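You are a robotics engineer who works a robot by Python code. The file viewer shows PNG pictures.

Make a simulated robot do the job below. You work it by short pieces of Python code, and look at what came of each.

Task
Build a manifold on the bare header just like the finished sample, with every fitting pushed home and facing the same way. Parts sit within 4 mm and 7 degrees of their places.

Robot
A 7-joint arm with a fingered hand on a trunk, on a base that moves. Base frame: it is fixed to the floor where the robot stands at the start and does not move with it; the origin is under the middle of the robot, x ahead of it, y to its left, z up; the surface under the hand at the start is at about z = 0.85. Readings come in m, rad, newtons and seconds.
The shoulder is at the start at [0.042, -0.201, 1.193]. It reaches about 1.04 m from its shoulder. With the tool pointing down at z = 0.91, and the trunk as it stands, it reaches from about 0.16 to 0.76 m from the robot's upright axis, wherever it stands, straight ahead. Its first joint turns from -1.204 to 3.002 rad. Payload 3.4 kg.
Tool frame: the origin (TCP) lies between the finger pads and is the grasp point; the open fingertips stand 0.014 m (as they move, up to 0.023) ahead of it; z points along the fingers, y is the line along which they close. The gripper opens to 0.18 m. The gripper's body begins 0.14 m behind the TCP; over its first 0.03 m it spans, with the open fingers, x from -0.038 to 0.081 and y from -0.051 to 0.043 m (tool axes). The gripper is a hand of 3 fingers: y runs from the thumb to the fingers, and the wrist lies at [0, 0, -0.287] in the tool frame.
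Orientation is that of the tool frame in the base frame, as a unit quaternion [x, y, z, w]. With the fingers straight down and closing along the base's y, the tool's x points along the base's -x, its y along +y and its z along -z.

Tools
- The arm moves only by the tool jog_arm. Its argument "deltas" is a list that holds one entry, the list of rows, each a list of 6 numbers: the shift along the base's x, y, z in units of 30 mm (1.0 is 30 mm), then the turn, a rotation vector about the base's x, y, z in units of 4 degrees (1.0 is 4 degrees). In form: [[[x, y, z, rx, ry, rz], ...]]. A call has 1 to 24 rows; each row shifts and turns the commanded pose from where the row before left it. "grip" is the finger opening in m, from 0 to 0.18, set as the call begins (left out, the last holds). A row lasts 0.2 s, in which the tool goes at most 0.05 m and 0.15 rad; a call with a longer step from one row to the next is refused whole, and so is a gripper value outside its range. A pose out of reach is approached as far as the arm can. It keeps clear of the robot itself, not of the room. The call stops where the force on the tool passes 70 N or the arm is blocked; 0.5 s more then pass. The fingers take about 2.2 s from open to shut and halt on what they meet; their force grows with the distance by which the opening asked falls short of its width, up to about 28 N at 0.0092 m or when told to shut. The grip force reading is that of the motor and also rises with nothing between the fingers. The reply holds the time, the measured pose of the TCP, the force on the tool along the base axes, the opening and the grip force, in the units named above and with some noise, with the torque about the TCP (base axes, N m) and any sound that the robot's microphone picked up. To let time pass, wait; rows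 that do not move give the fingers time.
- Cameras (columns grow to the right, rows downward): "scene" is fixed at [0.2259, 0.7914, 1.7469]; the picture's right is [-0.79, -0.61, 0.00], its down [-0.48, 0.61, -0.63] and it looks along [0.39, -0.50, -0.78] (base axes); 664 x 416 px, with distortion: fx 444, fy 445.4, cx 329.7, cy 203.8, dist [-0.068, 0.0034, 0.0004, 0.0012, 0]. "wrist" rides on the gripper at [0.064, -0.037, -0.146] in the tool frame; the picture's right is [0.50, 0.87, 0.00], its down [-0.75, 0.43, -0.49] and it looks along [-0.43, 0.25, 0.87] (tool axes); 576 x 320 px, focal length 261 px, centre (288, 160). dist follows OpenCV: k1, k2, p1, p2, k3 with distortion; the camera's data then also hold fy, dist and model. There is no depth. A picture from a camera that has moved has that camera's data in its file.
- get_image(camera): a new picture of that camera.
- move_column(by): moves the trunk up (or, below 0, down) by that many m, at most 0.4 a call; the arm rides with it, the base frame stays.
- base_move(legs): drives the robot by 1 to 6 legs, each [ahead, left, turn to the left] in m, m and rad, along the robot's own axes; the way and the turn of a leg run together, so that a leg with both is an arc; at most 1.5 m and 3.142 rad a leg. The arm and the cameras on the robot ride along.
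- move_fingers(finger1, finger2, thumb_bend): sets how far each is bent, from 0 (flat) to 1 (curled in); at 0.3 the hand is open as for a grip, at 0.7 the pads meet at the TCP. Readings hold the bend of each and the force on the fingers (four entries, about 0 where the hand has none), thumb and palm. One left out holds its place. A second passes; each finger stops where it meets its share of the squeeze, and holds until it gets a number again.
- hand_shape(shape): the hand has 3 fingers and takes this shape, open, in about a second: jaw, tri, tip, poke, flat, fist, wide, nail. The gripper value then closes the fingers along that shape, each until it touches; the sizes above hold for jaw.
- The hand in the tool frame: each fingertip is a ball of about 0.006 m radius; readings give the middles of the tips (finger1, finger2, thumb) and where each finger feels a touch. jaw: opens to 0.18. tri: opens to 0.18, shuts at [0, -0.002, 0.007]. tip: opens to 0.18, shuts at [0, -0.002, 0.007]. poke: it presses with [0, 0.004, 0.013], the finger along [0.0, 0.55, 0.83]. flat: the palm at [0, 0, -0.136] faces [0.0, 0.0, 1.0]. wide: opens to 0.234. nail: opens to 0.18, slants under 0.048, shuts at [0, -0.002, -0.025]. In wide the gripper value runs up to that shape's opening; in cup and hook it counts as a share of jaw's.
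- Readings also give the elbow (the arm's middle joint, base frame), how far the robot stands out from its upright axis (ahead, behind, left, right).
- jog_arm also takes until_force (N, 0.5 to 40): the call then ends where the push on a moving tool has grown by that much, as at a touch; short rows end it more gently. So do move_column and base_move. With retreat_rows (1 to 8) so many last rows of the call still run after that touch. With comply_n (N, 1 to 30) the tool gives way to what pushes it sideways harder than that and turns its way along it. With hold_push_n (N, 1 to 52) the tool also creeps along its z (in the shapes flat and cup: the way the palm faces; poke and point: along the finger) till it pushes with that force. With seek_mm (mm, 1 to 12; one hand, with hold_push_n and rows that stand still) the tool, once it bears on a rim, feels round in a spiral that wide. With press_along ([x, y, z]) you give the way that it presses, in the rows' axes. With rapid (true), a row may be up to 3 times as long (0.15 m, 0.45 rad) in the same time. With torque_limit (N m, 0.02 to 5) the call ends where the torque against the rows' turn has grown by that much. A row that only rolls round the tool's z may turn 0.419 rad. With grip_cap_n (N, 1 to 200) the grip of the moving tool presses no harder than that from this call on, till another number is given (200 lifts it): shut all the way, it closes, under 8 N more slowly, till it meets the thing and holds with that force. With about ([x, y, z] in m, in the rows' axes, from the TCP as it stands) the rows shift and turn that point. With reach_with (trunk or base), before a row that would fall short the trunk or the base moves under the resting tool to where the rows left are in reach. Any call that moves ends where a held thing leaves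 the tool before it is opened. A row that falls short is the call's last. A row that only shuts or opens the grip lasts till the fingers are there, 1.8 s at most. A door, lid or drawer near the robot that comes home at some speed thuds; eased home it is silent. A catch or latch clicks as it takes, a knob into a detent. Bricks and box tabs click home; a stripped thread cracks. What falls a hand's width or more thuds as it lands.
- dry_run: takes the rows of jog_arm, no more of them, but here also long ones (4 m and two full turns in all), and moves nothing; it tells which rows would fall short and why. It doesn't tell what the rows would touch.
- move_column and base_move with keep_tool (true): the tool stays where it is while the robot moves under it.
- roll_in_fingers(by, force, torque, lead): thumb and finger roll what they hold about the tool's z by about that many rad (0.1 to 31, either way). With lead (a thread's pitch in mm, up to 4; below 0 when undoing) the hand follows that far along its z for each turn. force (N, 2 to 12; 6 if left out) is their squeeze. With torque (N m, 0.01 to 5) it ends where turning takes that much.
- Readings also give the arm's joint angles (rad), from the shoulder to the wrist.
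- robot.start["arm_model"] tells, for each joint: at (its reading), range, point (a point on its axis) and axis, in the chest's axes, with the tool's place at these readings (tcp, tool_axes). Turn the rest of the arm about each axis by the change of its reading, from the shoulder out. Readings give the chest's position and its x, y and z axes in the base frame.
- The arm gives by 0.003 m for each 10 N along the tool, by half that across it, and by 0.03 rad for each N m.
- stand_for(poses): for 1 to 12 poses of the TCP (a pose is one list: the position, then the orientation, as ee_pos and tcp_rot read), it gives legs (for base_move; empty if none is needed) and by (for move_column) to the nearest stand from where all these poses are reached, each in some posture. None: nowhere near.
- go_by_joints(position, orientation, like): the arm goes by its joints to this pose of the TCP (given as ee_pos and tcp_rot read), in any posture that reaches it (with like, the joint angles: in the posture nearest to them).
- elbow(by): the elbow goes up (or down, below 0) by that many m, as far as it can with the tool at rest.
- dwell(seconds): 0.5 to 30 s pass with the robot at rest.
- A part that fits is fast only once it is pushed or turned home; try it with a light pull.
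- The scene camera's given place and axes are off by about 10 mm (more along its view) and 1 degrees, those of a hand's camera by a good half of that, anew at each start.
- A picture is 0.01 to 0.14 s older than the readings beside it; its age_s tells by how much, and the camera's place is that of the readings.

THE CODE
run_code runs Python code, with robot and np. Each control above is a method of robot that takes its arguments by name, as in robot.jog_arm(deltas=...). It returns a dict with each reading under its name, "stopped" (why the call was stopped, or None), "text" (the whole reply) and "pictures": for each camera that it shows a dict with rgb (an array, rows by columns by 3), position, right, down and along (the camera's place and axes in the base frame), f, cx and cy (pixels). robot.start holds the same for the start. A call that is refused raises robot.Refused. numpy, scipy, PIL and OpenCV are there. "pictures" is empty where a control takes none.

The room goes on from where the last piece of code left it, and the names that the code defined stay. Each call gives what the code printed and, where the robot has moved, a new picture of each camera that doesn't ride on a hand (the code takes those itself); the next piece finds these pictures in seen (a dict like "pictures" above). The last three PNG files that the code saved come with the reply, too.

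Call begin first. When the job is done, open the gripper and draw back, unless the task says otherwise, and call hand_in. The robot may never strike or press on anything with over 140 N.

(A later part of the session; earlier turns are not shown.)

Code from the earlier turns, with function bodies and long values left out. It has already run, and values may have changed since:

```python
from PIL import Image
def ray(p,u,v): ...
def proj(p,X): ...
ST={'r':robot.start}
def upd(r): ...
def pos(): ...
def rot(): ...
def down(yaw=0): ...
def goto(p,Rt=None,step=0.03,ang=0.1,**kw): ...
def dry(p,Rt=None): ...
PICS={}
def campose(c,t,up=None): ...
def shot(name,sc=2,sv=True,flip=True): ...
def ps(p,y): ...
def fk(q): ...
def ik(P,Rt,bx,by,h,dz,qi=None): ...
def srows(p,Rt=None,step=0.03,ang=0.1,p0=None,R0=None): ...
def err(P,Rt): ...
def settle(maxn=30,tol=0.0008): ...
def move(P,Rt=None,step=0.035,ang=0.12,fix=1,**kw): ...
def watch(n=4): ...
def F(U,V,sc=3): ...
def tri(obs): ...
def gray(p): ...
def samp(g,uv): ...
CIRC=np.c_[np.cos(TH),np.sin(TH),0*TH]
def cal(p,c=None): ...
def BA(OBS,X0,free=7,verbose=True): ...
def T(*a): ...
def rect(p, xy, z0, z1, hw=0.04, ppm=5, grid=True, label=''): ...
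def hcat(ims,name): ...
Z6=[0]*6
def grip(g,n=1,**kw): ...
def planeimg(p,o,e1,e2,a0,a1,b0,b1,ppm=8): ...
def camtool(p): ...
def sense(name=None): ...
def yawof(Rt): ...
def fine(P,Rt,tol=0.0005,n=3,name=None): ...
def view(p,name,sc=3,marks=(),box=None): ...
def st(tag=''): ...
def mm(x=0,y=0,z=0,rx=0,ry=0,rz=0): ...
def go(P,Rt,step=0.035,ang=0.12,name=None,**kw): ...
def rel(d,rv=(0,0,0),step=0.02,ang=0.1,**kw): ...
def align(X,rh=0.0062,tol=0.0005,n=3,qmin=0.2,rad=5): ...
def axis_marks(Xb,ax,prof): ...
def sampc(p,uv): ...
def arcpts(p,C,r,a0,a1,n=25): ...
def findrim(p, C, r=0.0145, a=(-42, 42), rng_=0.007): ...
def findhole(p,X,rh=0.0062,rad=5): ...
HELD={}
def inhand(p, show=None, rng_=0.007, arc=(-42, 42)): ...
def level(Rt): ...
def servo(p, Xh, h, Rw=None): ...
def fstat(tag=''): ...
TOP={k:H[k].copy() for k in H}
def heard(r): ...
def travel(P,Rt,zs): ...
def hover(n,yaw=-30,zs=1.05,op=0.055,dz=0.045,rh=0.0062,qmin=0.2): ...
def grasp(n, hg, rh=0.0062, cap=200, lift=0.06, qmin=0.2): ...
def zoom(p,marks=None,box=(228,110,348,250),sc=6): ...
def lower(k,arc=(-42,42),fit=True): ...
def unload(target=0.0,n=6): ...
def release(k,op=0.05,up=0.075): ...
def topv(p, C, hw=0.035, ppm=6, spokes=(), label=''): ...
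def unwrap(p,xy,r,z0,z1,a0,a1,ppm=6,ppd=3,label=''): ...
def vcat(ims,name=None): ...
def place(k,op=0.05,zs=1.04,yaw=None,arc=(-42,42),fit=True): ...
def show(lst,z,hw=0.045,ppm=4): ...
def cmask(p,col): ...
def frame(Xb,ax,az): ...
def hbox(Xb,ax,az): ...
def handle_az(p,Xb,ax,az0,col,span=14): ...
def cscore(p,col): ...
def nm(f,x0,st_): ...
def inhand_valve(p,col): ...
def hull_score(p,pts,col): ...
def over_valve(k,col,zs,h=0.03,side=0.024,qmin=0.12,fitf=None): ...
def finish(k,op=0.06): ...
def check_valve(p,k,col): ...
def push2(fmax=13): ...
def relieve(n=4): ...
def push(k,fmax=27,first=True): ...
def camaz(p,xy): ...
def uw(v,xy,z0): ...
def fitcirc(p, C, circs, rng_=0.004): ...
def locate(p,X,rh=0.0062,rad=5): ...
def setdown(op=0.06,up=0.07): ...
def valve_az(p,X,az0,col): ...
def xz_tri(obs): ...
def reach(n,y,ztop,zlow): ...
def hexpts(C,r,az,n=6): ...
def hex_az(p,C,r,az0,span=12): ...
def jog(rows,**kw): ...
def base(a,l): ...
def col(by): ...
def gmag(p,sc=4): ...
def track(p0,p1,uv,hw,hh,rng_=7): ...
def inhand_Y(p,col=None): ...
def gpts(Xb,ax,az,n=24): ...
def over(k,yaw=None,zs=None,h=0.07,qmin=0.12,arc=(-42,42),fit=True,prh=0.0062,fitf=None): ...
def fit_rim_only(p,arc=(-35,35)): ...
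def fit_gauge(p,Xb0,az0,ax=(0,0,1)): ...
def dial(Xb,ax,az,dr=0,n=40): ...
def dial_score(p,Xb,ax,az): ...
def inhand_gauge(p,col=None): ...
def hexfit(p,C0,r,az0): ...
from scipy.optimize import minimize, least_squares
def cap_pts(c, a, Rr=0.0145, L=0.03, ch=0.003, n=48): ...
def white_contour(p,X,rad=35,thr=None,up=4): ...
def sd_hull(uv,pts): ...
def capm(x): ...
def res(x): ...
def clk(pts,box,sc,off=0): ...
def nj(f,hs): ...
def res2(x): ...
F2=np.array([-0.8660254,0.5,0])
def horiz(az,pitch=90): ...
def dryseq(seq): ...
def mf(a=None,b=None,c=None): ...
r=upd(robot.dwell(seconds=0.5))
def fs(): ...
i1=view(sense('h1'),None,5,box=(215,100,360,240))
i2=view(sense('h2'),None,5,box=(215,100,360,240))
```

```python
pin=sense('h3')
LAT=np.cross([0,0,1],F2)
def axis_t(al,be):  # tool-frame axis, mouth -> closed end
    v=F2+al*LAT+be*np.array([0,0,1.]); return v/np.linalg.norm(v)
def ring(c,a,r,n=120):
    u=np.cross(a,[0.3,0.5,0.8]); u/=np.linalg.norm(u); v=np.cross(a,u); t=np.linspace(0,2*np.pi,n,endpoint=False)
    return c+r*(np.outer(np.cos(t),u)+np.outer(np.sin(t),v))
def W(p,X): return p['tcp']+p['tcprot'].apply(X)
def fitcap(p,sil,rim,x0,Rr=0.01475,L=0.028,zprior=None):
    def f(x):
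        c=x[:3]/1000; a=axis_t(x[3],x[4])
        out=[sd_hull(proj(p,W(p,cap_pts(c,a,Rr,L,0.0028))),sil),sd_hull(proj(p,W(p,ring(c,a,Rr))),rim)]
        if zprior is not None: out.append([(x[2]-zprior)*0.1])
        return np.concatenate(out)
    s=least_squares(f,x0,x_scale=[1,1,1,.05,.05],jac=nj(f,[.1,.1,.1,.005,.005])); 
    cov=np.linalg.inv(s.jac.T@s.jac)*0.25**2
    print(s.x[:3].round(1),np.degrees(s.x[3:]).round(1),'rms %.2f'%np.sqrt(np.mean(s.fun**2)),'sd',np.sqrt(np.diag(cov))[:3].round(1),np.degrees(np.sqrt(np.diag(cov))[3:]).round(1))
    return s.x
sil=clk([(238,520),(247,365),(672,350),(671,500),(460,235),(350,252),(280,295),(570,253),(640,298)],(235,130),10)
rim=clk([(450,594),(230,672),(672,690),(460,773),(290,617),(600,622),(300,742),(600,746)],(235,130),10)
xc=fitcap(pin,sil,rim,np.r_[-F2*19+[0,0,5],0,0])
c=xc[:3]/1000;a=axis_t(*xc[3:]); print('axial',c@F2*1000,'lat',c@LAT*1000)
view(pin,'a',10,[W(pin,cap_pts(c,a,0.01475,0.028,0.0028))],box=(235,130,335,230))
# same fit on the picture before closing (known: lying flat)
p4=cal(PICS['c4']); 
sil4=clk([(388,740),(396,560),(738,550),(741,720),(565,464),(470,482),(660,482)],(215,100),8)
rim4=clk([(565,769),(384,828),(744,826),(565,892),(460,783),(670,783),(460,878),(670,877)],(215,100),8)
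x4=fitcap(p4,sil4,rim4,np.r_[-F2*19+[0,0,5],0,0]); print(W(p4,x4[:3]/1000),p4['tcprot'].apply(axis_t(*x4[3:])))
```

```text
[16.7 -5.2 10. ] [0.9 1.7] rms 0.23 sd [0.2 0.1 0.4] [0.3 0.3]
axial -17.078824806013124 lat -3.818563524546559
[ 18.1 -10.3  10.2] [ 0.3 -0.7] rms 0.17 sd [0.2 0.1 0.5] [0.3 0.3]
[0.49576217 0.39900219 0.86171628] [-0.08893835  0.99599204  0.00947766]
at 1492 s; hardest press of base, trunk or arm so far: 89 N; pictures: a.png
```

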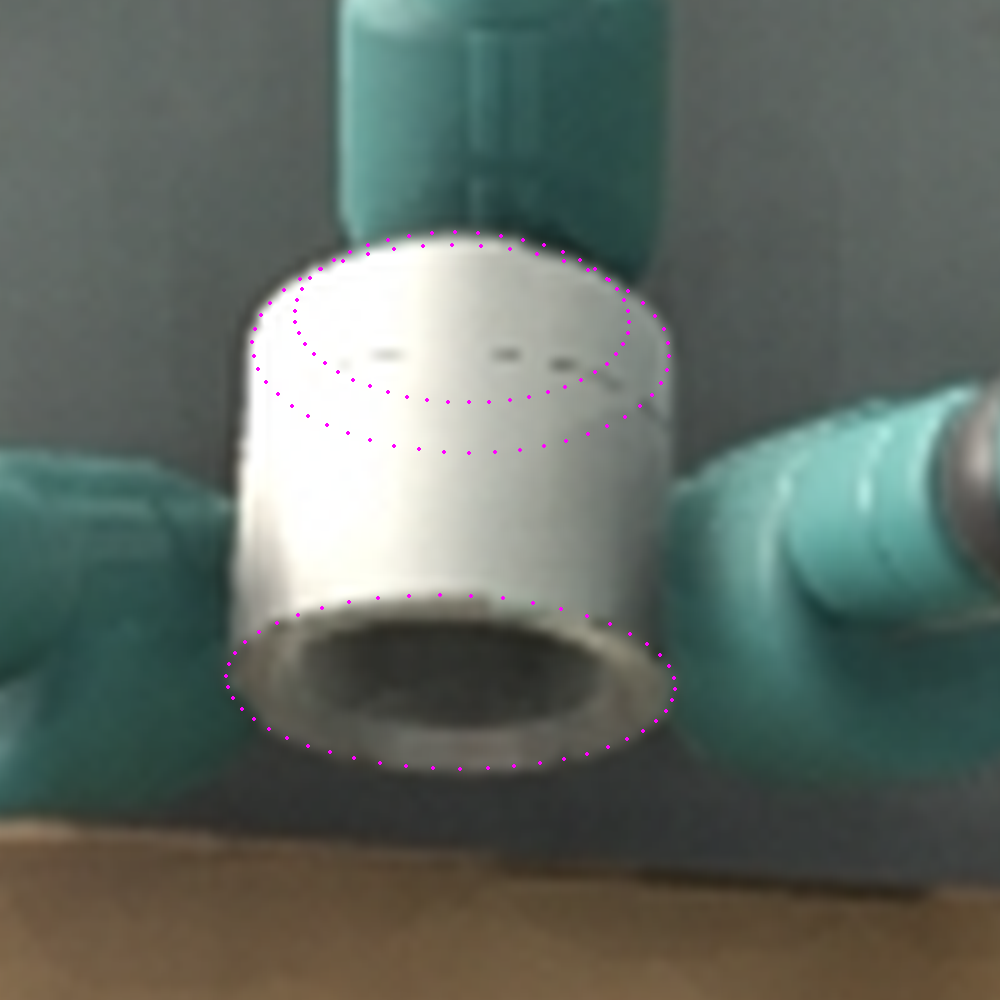

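```python
for Rr in (0.0145,0.0146):
    x4=fitcap(p4,sil4,rim4,x4,Rr=Rr,L=0.0276); print(Rr,W(p4,x4[:3]/1000))
xc=fitcap(pin,sil,rim,xc,Rr=0.01455,L=0.0276)
cb=xc[:3]/1000; ca=axis_t(xc[3],xc[4]+0.005)
HELD.clear(); HELD.update(n='cap',L=0.028,b=cb,t=cb+ca*0.028,hole=False,rh=0.006,marks=[])
rel([0,0,0.10],step=0.02); fs()
p=go([0.52,0.30,1.05],down(30),step=0.025,ang=0.08); fs(); print(ST['r']['elbow'],ST['r']['joint angles'])
p=go([0.60,0.0,1.15],down(-15),step=0.025,ang=0.08); fs(); print(ST['r']['elbow'],ST['r']['joint angles'])
view(p,'a',3,[W(p,cap_pts(cb,ca,0.01455,0.0276,0.0028))])
```

```text
[ 19.  -10.7   7.6] [ 0.3 -0.7] rms 0.17 sd [0.2 0.1 0.5] [0.3 0.3]
0.0145 [0.49587057 0.39807263 0.86436833]
[ 18.7 -10.6   8.2] [ 0.3 -0.8] rms 0.17 sd [0.2 0.1 0.5] [0.3 0.3]
0.0146 [0.49584239 0.39831364 0.86372218]
[17.4 -5.7  7.7] [0.9 1.7] rms 0.23 sd [0.2 0.1 0.4] [0.3 0.3]
  rho [22.9, 14.2, 16.0] F [11.8, 2.3, 0.0, 0.1, 13.3, 0.0] [[0.0169, 0.0112, 0.0082], [-0.0078, 0.0047, 0.0082], [0.0022, -0.0125, 0.0079]] None None
  rho [22.3, 14.2, 16.0] F [11.8, 2.3, 0.1, 0.1, 13.1, 0.0] [[0.0159, 0.0111, 0.0086], [-0.0081, 0.0048, 0.0079], [0.0018, -0.013, 0.0078]] None None
[0.4413, -0.0571, 1.3401] [1.813, 0.398, -1.578, 2.028, 1.78, -1.553, -0.469]
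  rho [22.3, 14.2, 16.0] F [11.6, 2.2, 0.0, 0.0, 13.1, 0.0] [[0.0165, 0.0099, 0.0093], [-0.0082, 0.0055, 0.0084], [0.0019, -0.0136, 0.0076]] [-0.09, 0.07, -0.2] None
[0.3217, -0.2234, 1.3542] [1.995, 0.911, -1.59, 1.857, 1.887, -1.782, -0.337]
at 1504 s; hardest press of base, trunk or arm so far: 89 N; pictures: scene, a.png
```

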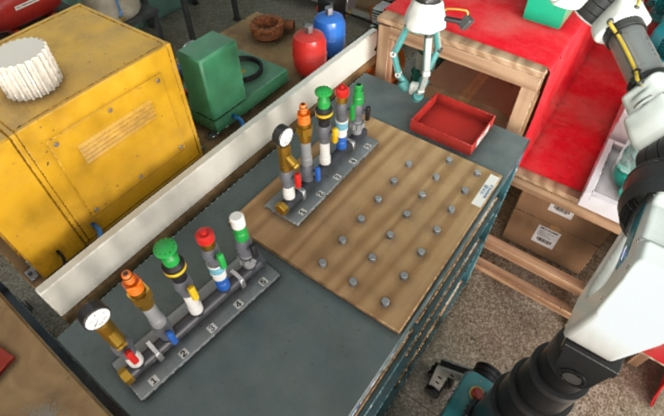

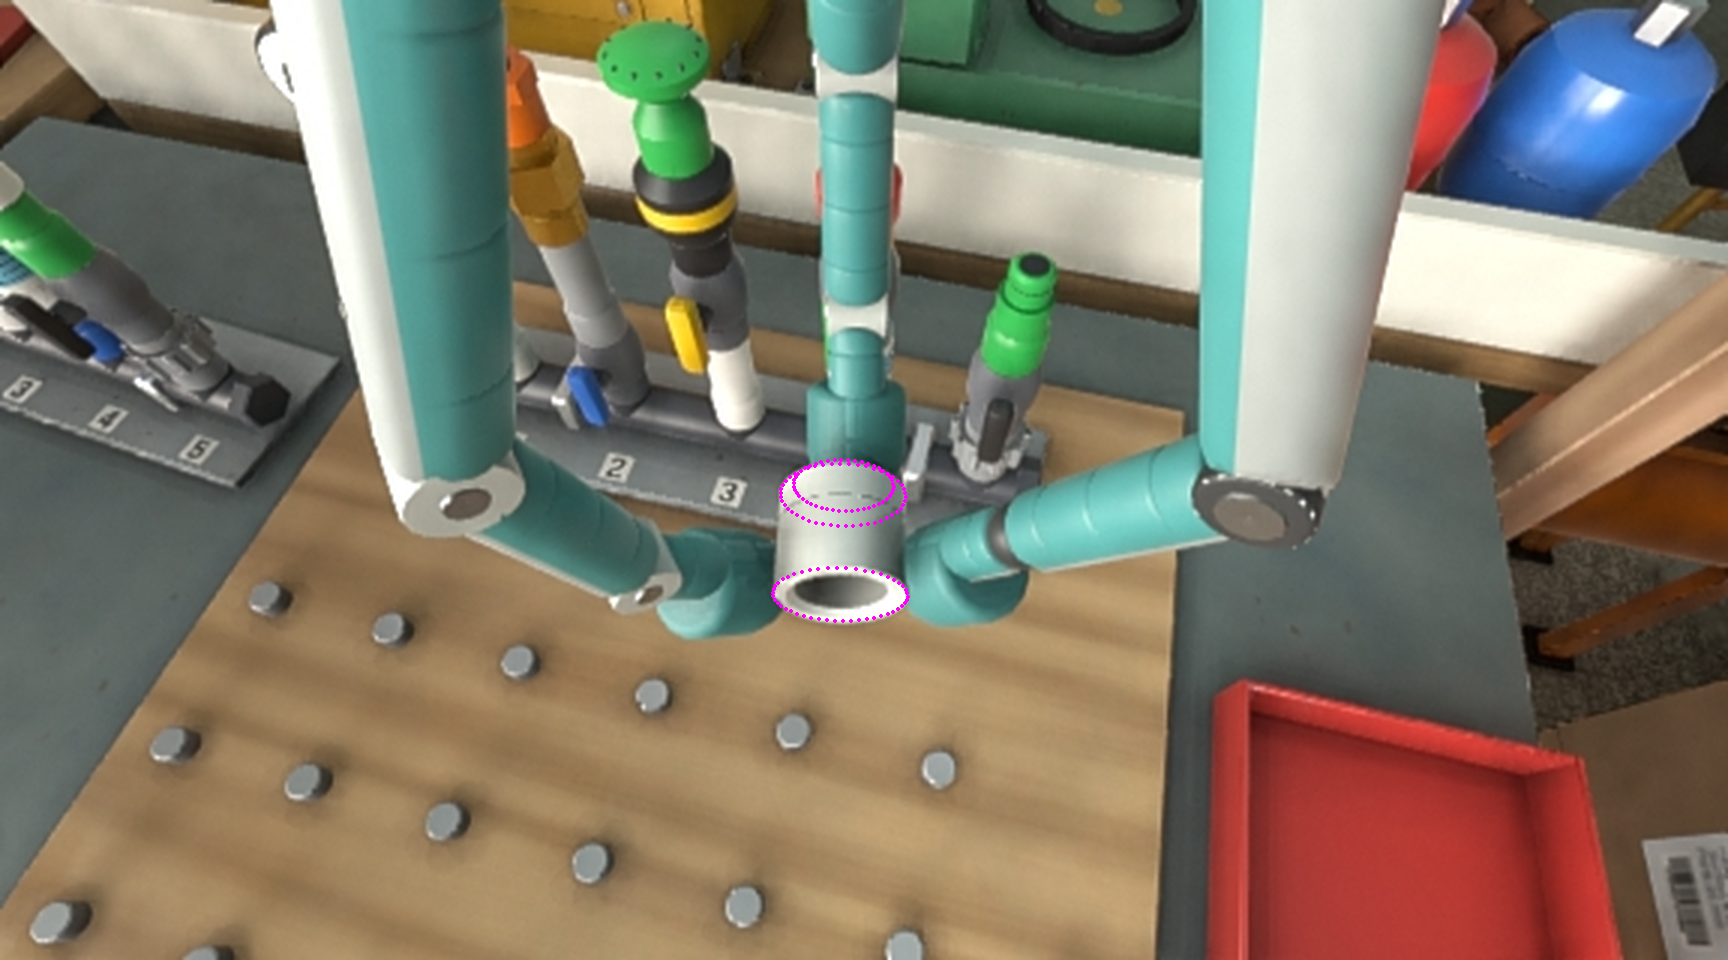

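```python
for P,pt in [([0.65,-0.03,1.17],30),([0.68,-0.05,1.17],60)]:
    print(dry(P,horiz(15,pt)).split('\n')[0])
    p=go(P,horiz(15,pt),step=0.02,ang=0.07); fs(); print(ST['r']['elbow'],ST['r']['joint angles'],ST['r']['chest position'])
view(p,'a',3,[W(p,cap_pts(cb,ca,0.01455,0.0276,0.0028))])
```

```text
every row is in reach
  rho [22.3, 14.2, 16.0] F [11.7, 2.3, 0.0, 0.0, 13.1, 0.0] [[0.0172, 0.0095, 0.0087], [-0.0078, 0.0057, 0.0074], [0.0023, -0.0129, 0.0088]] [-0.01, 0.2, -0.08] None
[0.2371, -0.2879, 1.3185] [1.941, 1.204, -1.553, 2.136, 1.518, -1.377, -0.354] [0.0637, 0.2552, 1.2599]
every row is in reach
  rho [22.3, 14.2, 16.0] F [12.0, 2.1, 0.0, 0.0, 12.9, 0.0] [[0.0174, 0.0101, 0.0088], [-0.0078, 0.0051, 0.0077], [0.0023, -0.0125, 0.0074]] None None
[0.1412, -0.32, 1.262] [1.689, 1.485, -1.625, 2.335, 0.848, -0.78, -0.143] [0.0617, 0.255, 1.2579]
at 1510 s; hardest press of base, trunk or arm so far: 89 N; pictures: scene, a.png
```

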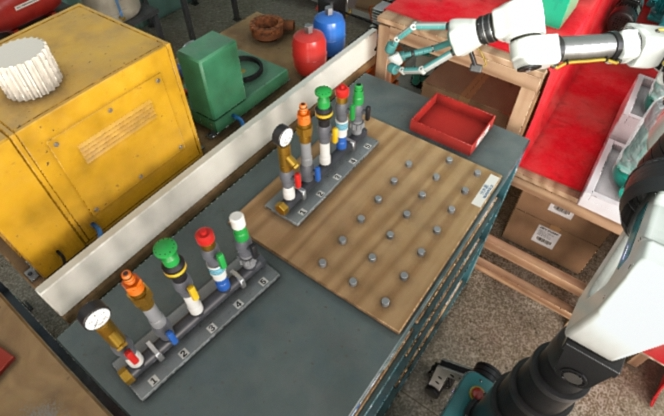

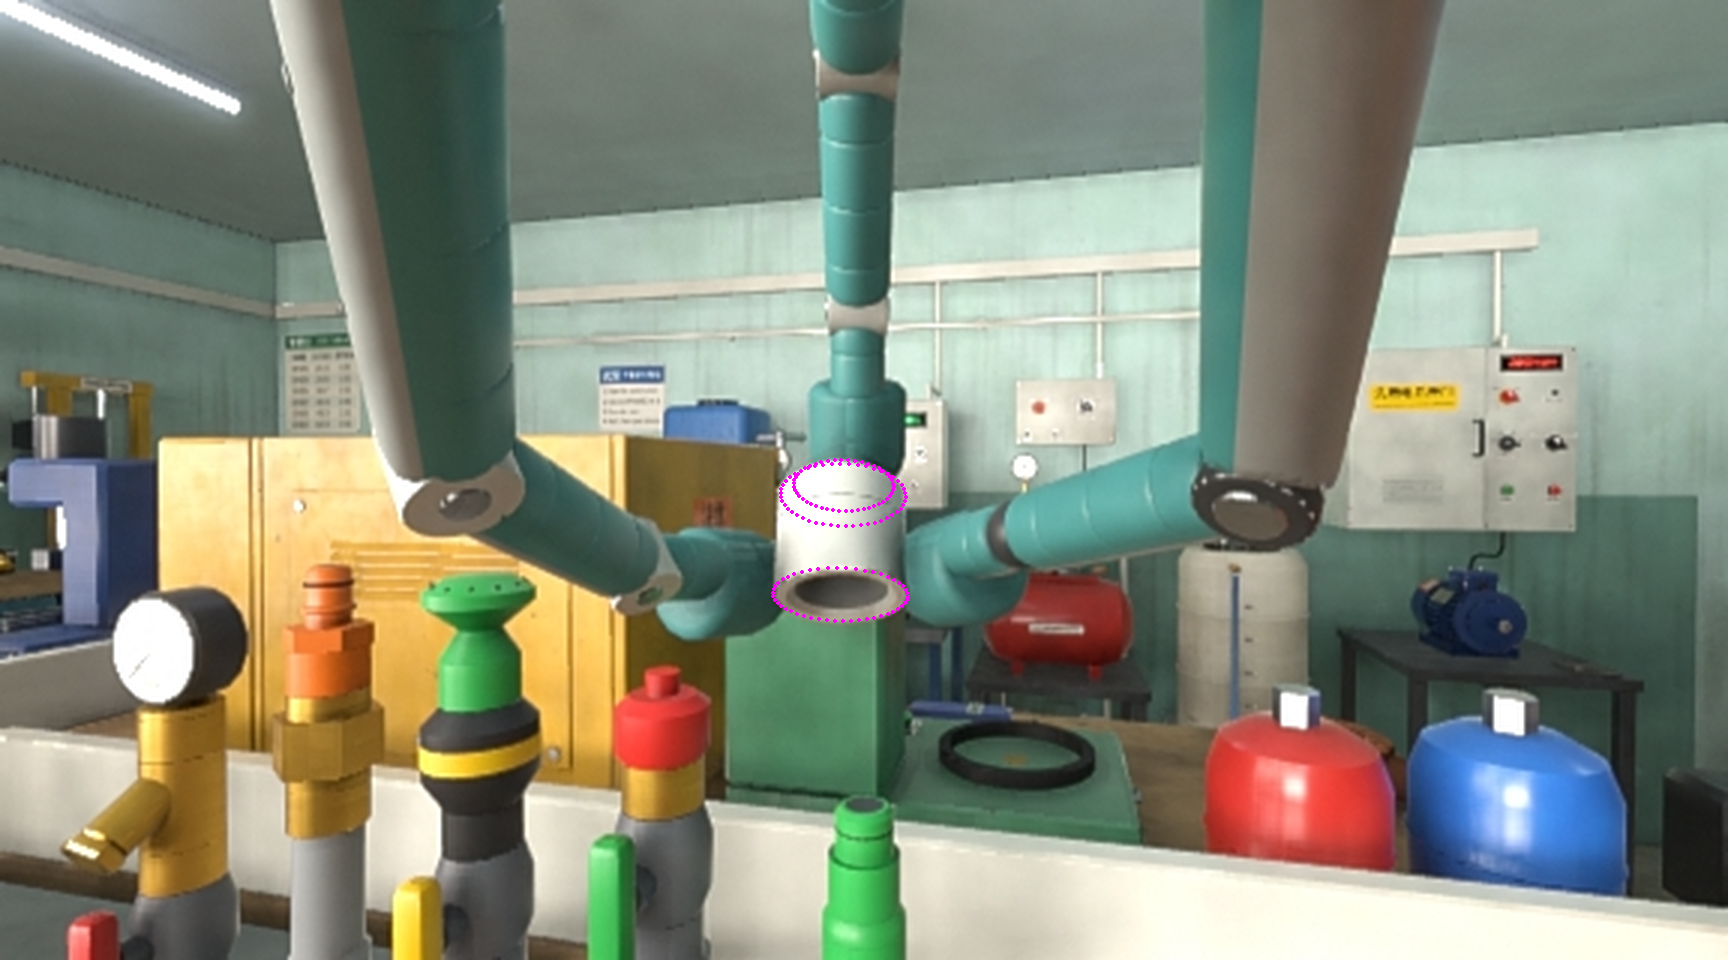

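```python
p=go([0.73,-0.04,1.17],horiz(15,75),step=0.02,ang=0.07); fs(); print(ST['r']['elbow'],ST['r']['joint angles'])
Rw=level(horiz(15)); print(Rw.apply(ca),Rw.apply([0,0,1]))
p=go([0.75,-0.035,1.17],Rw,step=0.02,ang=0.07,name='k1'); fs(); print(ST['r']['elbow'],ST['r']['joint angles'])
view(p,'a',3,[W(p,cap_pts(cb,ca,0.01455,0.0276,0.0028)),TOP[5]+CIRC*0.0062])
sp=robot.get_image(camera='scene')['pictures']['scene']
Image.fromarray(sp['rgb']).crop((330,0,664,260)).resize((1336,1040),Image.LANCZOS).save('b.png')
```

```text
rho [22.3, 14.2, 16.0] F [11.9, 2.2, 0.1, 0.0, 13.0, 0.0] [[0.0175, 0.0098, 0.009], [-0.0082, 0.0052, 0.0084], [0.0017, -0.0131, 0.0068]] [0.0, -0.26, 0.09] None
[0.1685, -0.3159, 1.244] [1.457, 1.426, -1.635, 2.168, 0.126, -0.49, 0.36]
[5.22450410e-17 3.42654098e-17 1.00000000e+00] [0.96528749 0.25892325 0.03433385]
  rho [22.3, 14.2, 16.0] F [11.9, 2.3, 0.1, 0.0, 12.9, 0.0] [[0.0169, 0.01, 0.0091], [-0.0088, 0.0045, 0.0074], [0.0021, -0.012, 0.0077]] None None
[0.1825, -0.31, 1.2135] [1.18, 1.358, -1.47, 1.925, -0.916, -0.436, 1.264]
at 1516 s; hardest press of base, trunk or arm so far: 89 N; pictures: scene, a.png, b.png
```

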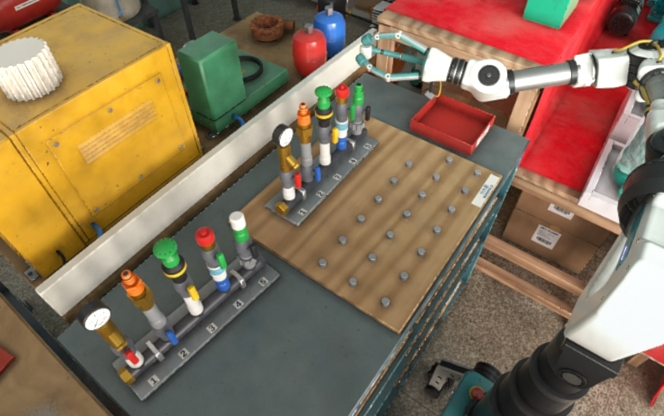

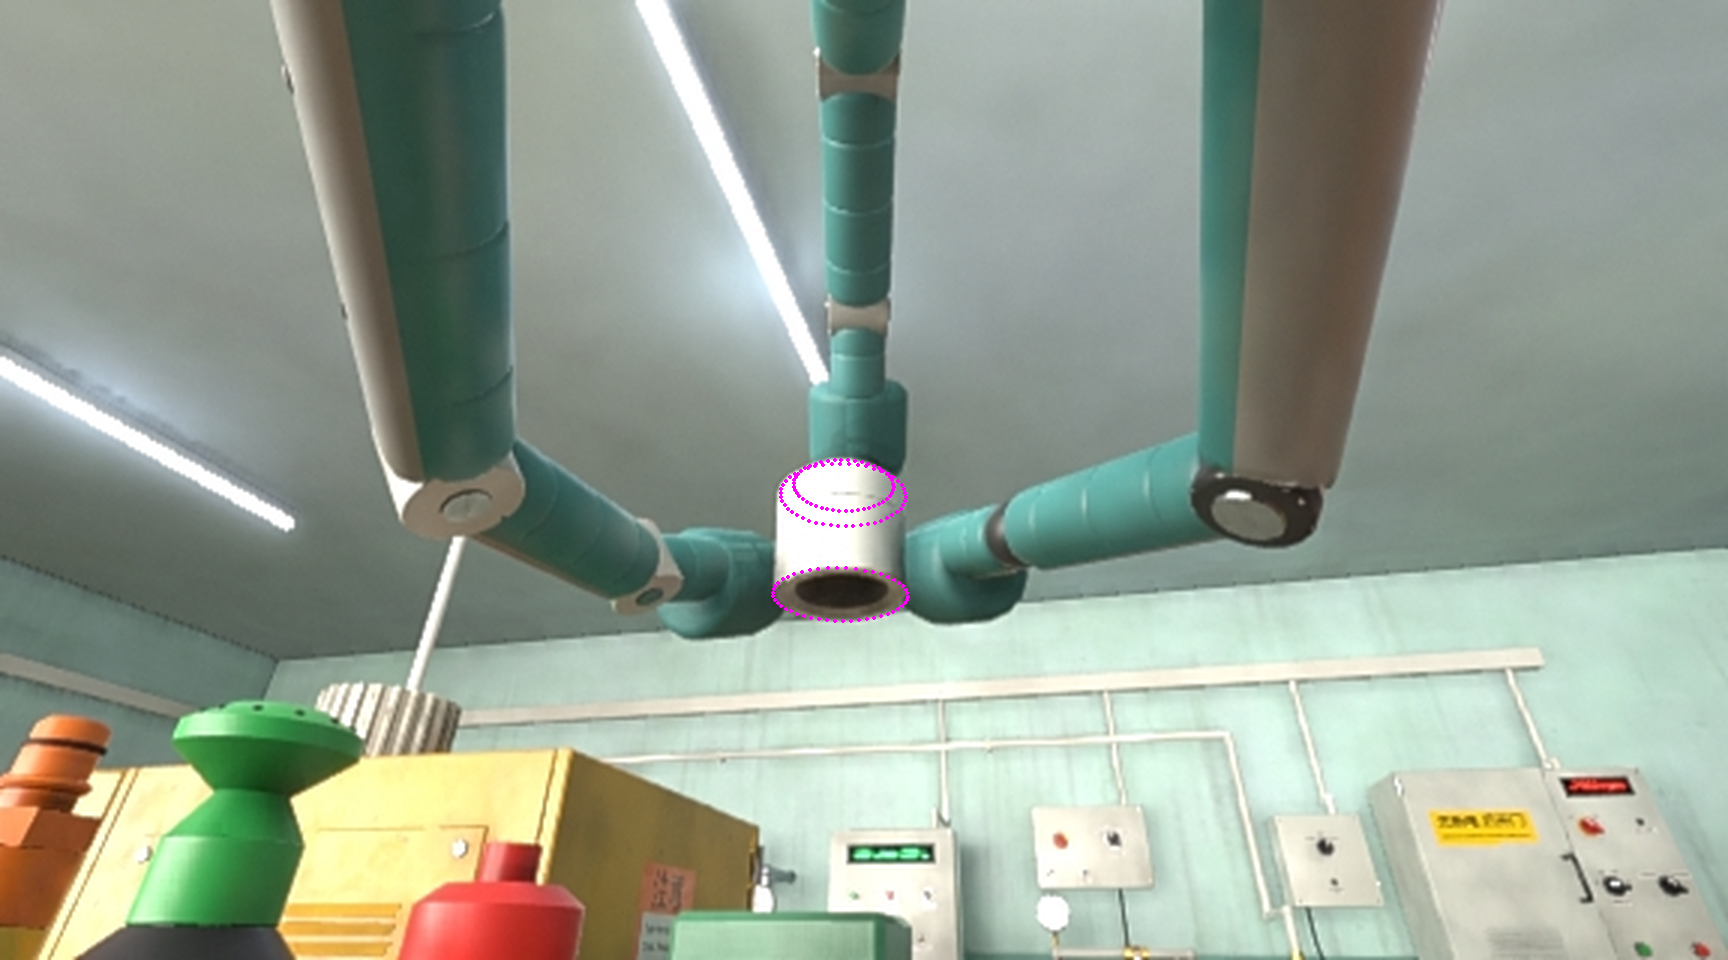

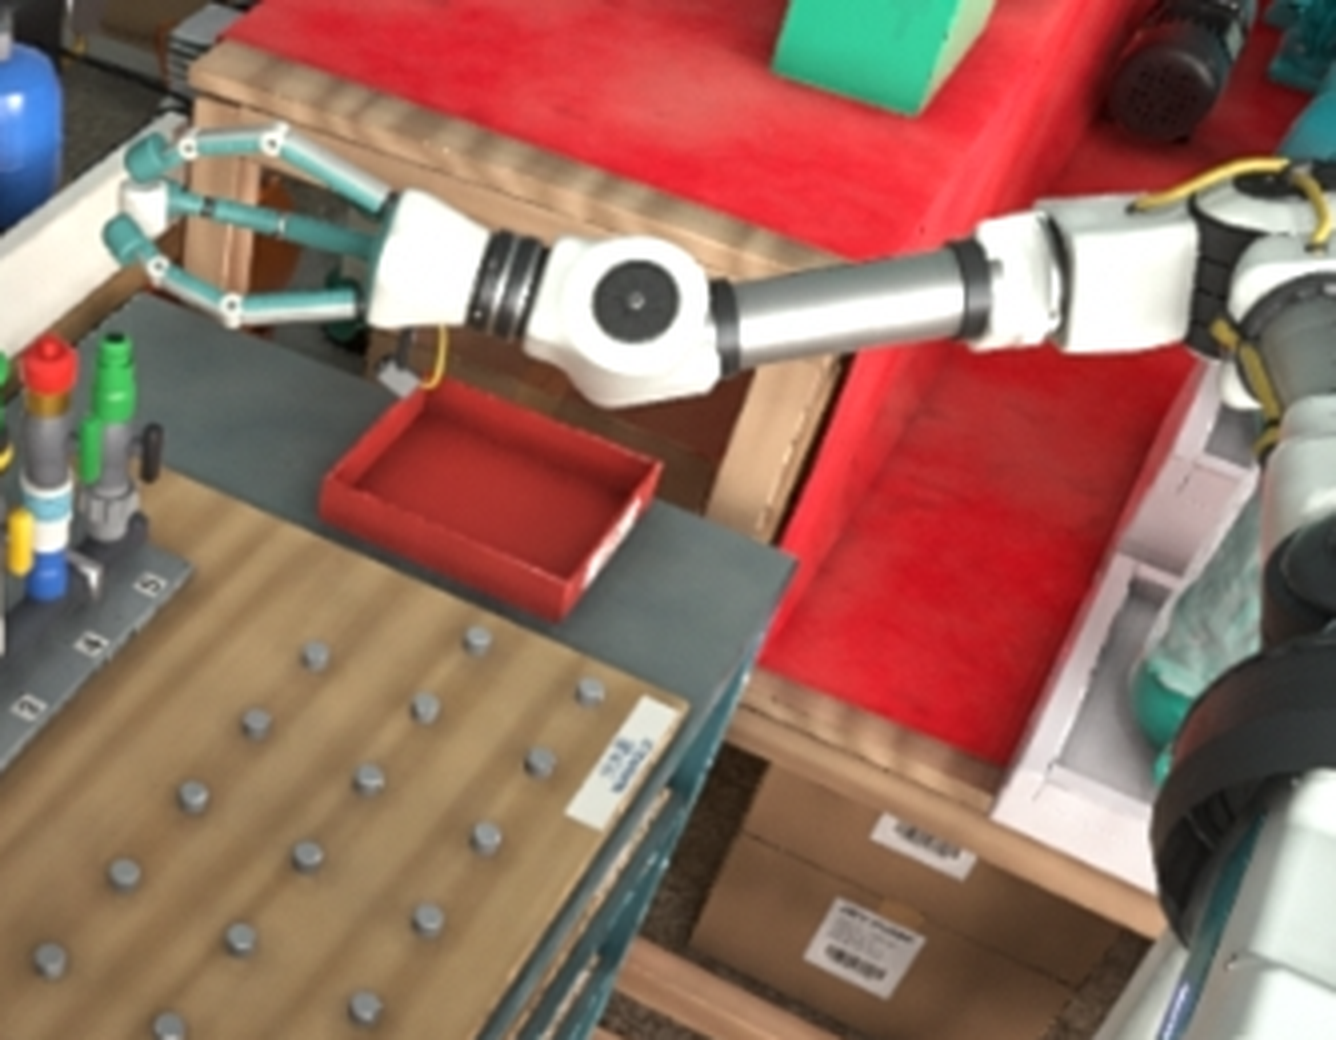

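```python
def tool_ray(U,V,sc=3):
    o,d=ray(pin,*F(U,V,sc)); Ri=pin['tcprot'].inv(); return Ri.apply(o-pin['tcp']),Ri.apply(d)
def on_finger(U,V,dirv,off):
    o,d=tool_ray(U,V); n=np.cross([0,0,1],dirv); n*=np.sign(n@o); t=(off-n@o)/(n@d); X=o+d*t; return X-n*off
D1=np.array([0.8660254,0.5,0]); DT=np.array([0,-1.,0])
J1=[on_finger(462,505,D1,0.008),on_finger(650,596,D1,0.007)]; JT=[on_finger(1248,515,DT,0.010)]
print([ (round(j@D1*1000,1),round(j[2]*1000,1)) for j in J1],[(round(j@DT*1000,1),round(j[2]*1000,1)) for j in JT])
Pseat=TOP[5]+[0,0,-0.015]-Rw.apply(cb)
print('seated tcp',Pseat.round(4),'finger1 joints',[(Pseat+Rw.apply(j)).round(3) for j in J1])
p=go(TOP[5]+[0,0,0.06]-Rw.apply(cb),Rw,step=0.012,name='k2'); fs()
p=go(TOP[5]+[0,0,0.03]-Rw.apply(cb),Rw,step=0.008,name='k3',until_force=3); fs(); print(ST['r']['elbow'],ST['r']['joint angles'])
view(p,'a',3,[W(p,ring(cb,ca,0.01455,40)),TOP[5]+CIRC*0.0062])
```

```text
[(np.float64(58.3), np.float64(-70.3)), (np.float64(46.2), np.float64(-22.1))] [(np.float64(58.5), np.float64(-71.3))]
seated tcp [ 0.7622 -0.0351  1.0642] finger1 joints [array([ 0.682, -0.005,  1.032]), array([ 0.731, -0.002,  1.04 ])]
  rho [22.3, 14.2, 16.0] F [11.9, 2.1, 0.1, 0.0, 12.9, 0.0] [[0.0171, 0.0101, 0.0093], [-0.0094, 0.0042, 0.0076], [0.0017, -0.0132, 0.008]] [-0.22, 0.1, 0.24] None
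  rho [22.3, 14.2, 16.0] F [11.9, 2.2, 0.0, 0.0, 12.9, 0.0] [[0.0167, 0.0096, 0.0092], [-0.0092, 0.0048, 0.0074], [0.0019, -0.0135, 0.0074]] [0.12, -0.13, 0.28] None
[0.1989, -0.2996, 1.1892] [1.059, 1.292, -1.44, 1.808, -1.147, -0.468, 1.459]
at 1520 s; hardest press of base, trunk or arm so far: 89 N; pictures: scene, a.png
```

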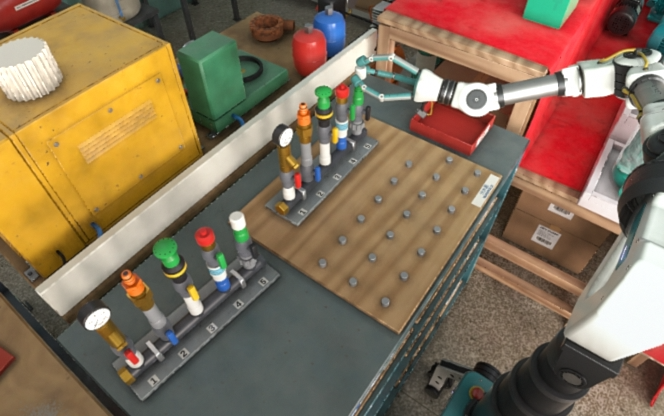

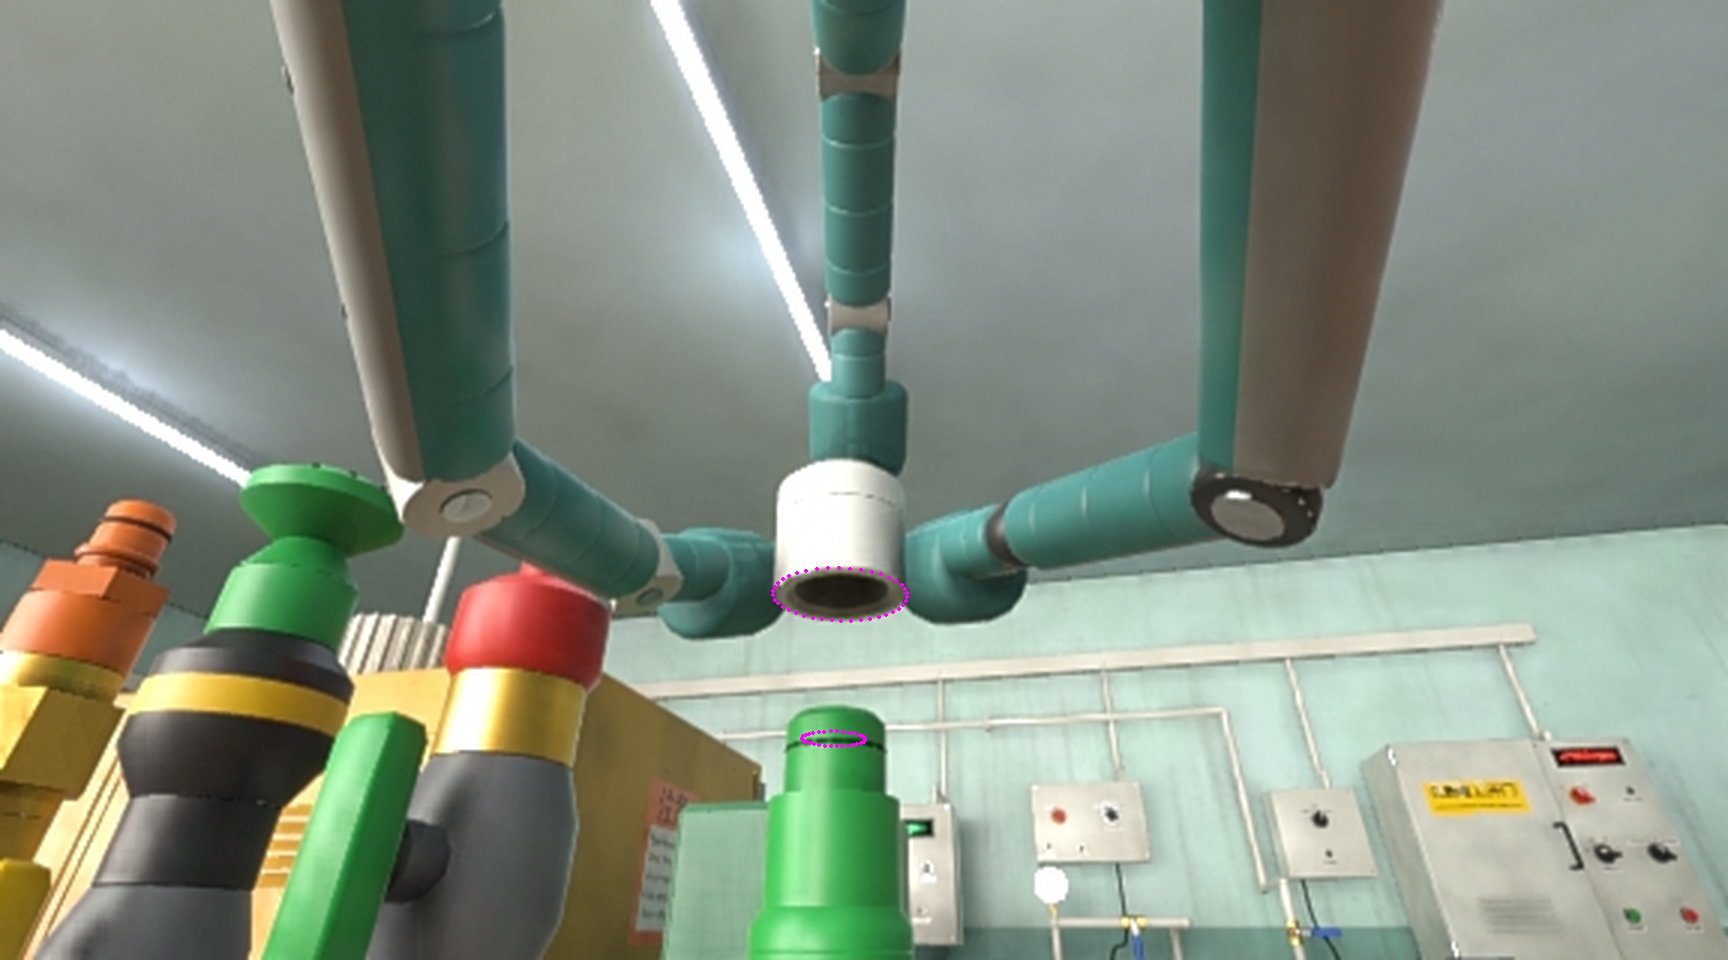

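```python
print([k for k in PICS if k.startswith('done') or k.startswith('over')])
k3=cal(PICS['k3'])
ims=[view(k3,None,10,[TOP[5]+CIRC*0.0062],box=(245,180,315,290))]
nmg=[k for k in PICS if k.startswith('done') and 'green' in k]; print(nmg)
for k in nmg:
    q=cal(PICS[k]); u,v=proj(q,TOP[5][None])[0]; print(k,q['tcp'].round(3),u,v)
hcat(ims,'a.png')
```

```text
['over4', 'done_blue', 'over5', 'done_union', 'over2', 'done_vblue', 'over3', 'done_wlong', 'done_filt', 'done_vyellow', 'done_riser', 'done_hex', 'over1', 'done_vred', 'done_Y', 'done_vblack', 'done_vgreen', 'done_green', 'done_reg', 'done_rose', 'done_vent', 'done_gauge', 'done_g', 'done_orange']
['done_vgreen', 'done_green']
done_vgreen [0.766 0.044 1.118] 203.41948397300283 119.06365720526243
done_green [ 0.77  -0.029  1.122] 291.58180150697325 116.85874602842334
at 1520 s; hardest press of base, trunk or arm so far: 89 N; pictures: a.png
```

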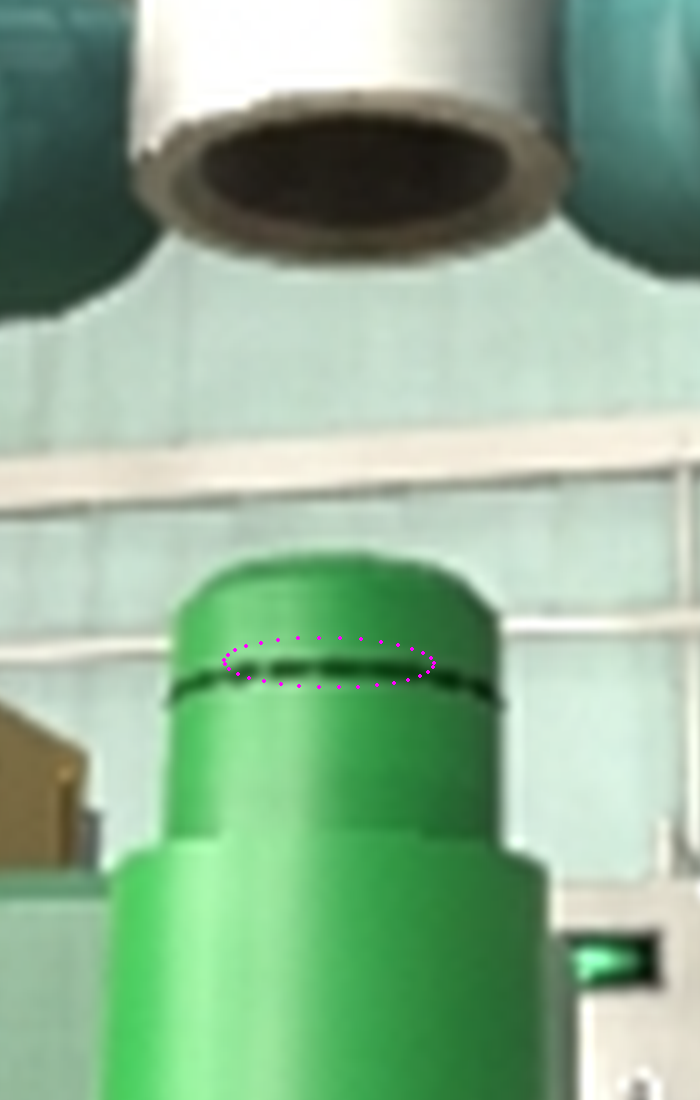

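```python
uvS=clk([(337,583)],(245,180),10)[0]
out=[]
for k in ['done_green','done_vent','done_reg','done_rose','over3','over4','done_vgreen']:
    q=cal(PICS[k]); u,v=proj(q,TOP[5][None])[0]
    if not (20<u<556 and 20<v<300): continue
    Xh,qq=locate(q,TOP[5]+[0,0,0.004],0.0062,rad=4); uv=proj(q,Xh[None])[0]
    X=tri([(q,uv),(k3,uvS)]); print(k,'q %.2f'%qq,Xh.round(4),X)
    out.append(view(q,None,6,[Xh+CIRC*0.0062],box=(576-u-20,320-v-20,576-u+20,320-v+20)))
hcat(out,'a.png'); print(TOP[5])
```

```text
done_green q 0.88 [ 0.7672 -0.0289  1.0654] [ 0.76740693 -0.02968183  1.06564891]
done_vent q 0.77 [ 0.7688 -0.0277  1.0654] [ 0.76902398 -0.0288429   1.0658053 ]
done_reg q 0.80 [ 0.7677 -0.0273  1.0654] [ 0.76818332 -0.0291197   1.06511449]
done_rose q 0.80 [ 0.7687 -0.0271  1.0654] [ 0.76905132 -0.0287699   1.06537843]
over3 q 0.80 [ 0.766  -0.028   1.0654] [ 0.76647951 -0.02974264  1.06478758]
over4 q 0.75 [ 0.7678 -0.0285  1.0654] [ 0.76806814 -0.02938335  1.06560311]
done_vgreen q 0.14 [ 0.767  -0.0193  1.0654] [ 0.76899074 -0.02491755  1.06457335]
[ 0.76931364 -0.02960052  1.06144388]
at 1520 s; hardest press of base, trunk or arm so far: 89 N; pictures: a.png
```

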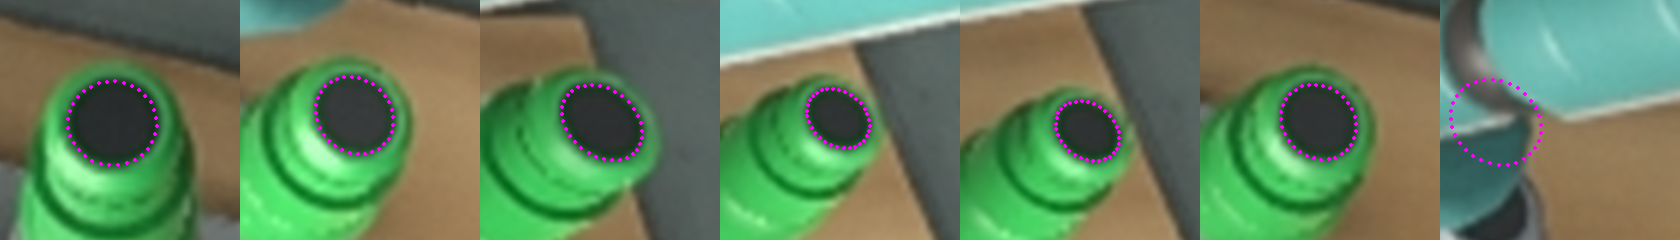

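```python
SP=np.array([0.7683,-0.0298,1.0653])
p=go(SP+[0,0,0.012]-Rw.apply(cb),Rw,step=0.005,until_force=2); p=fine(SP+[0,0,0.006]-Rw.apply(cb),Rw,tol=0.0008,name='k4'); jog([Z6]*3); fs()
p=sense('k4'); print(((W(p,cb)-SP)*1000).round(1),p['tcprot'].apply(ca).round(3))
view(p,'a',10,[W(p,ring(cb,ca,0.01455,40)),SP+CIRC*0.0075],box=(235,140,335,245))
```

```text
rho [22.3, 14.2, 16.0] F [11.9, 2.1, 0.0, 0.0, 12.8, 0.1] [[0.0169, 0.0099, 0.0092], [-0.0088, 0.0045, 0.008], [0.0013, -0.0131, 0.0085]] [0.05, -0.15, -0.25] None
[0.5 0.5 5.6] [-0.002  0.003  1.   ]
at 1525 s; hardest press of base, trunk or arm so far: 89 N; pictures: scene, a.png
```

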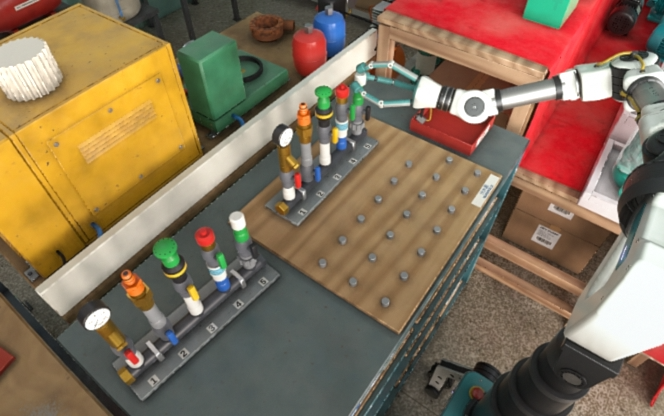

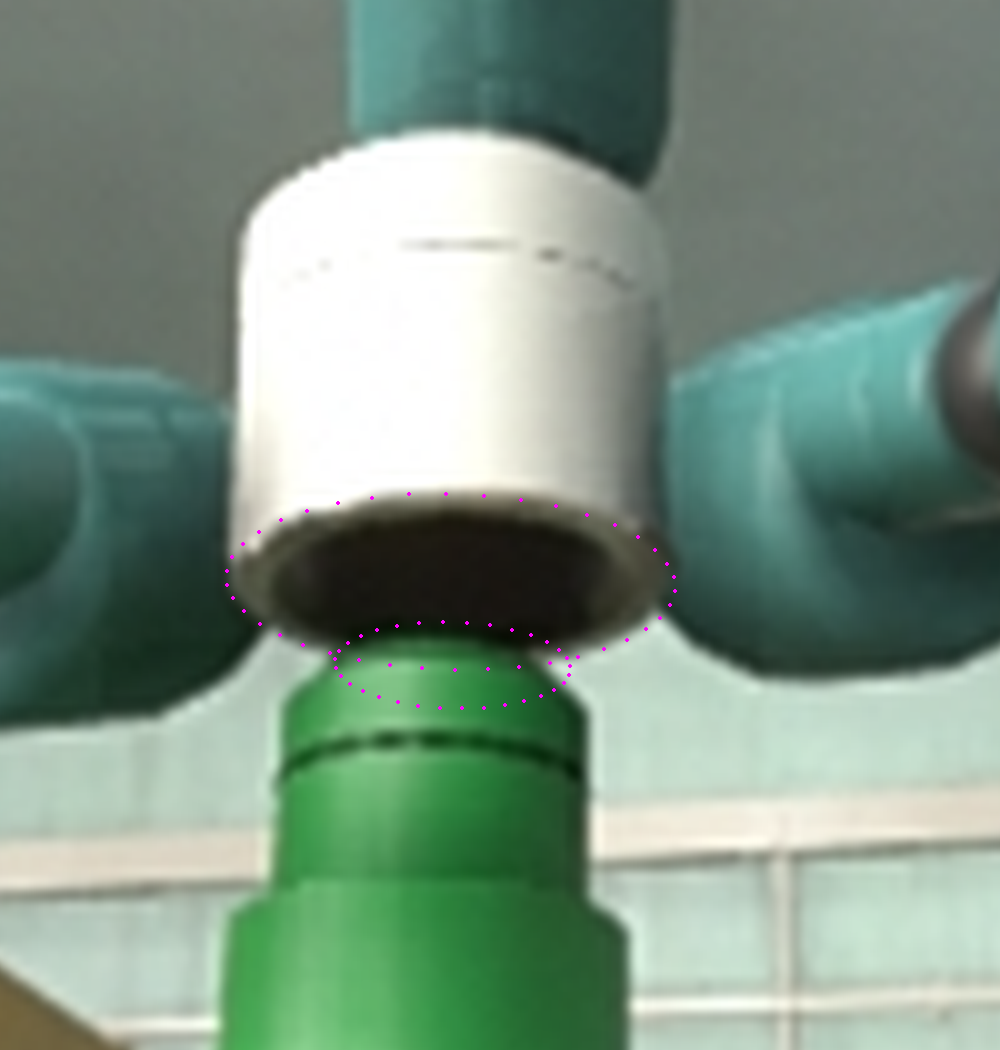

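```python
HD=np.array([np.cos(np.radians(15)),np.sin(np.radians(15)),0]); LF=np.array([-HD[1],HD[0],0])
d=LF*0.0004
jog([list(np.r_[d/0.03,HD*0.8/4])]+[Z6]*2)
def depth5(): return (SP[2]-(pos()+rot().apply(cb))[2])*1000
def step5(dz=1,dxy=(0,0)):
    r=jog([mm(dxy[0],dxy[1],-dz),Z6,Z6,Z6]); f=np.array(r['mean force'])
    print('d %.1f'%depth5(),'F head %.1f left %.1f up %.1f'%(f@HD,f@LF,f[2]),r['finger forces'][:2],r['finger forces'][4],heard(r),r['stopped']); return f
for i in range(14):
    f=step5(1.0)
    if np.linalg.norm(f)>2.5: break
p=sense('k5'); view(p,'a',10,[W(p,ring(cb,ca,0.01455,40))],box=(235,130,335,235))
```

```text
d -5.3 F head 0.0 left 0.0 up -0.0 [11.9, 2.1] 12.9 [] None
d -3.7 F head -0.4 left 0.2 up -0.3 [11.9, 2.2] 12.8 [] None
d -3.4 F head -0.1 left -0.2 up 0.2 [11.9, 2.2] 13.0 [] None
d -1.4 F head 0.3 left -0.1 up -0.0 [11.8, 2.2] 12.9 [] None
d -0.9 F head -0.1 left -0.0 up 0.2 [11.9, 2.3] 12.9 [] None
d 1.3 F head -0.0 left 0.1 up -0.2 [11.9, 2.2] 12.8 [] None
d -0.2 F head 0.1 left -0.1 up -0.0 [12.0, 2.3] 12.9 [] None
d 2.1 F head 0.4 left 0.1 up 0.7 [12.2, 2.5] 13.0 [] None
d 1.6 F head 1.5 left 0.5 up 2.9 [12.7, 3.0] 13.1 [] None
at 1535 s; hardest press of base, trunk or arm so far: 89 N; pictures: scene, a.png
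```

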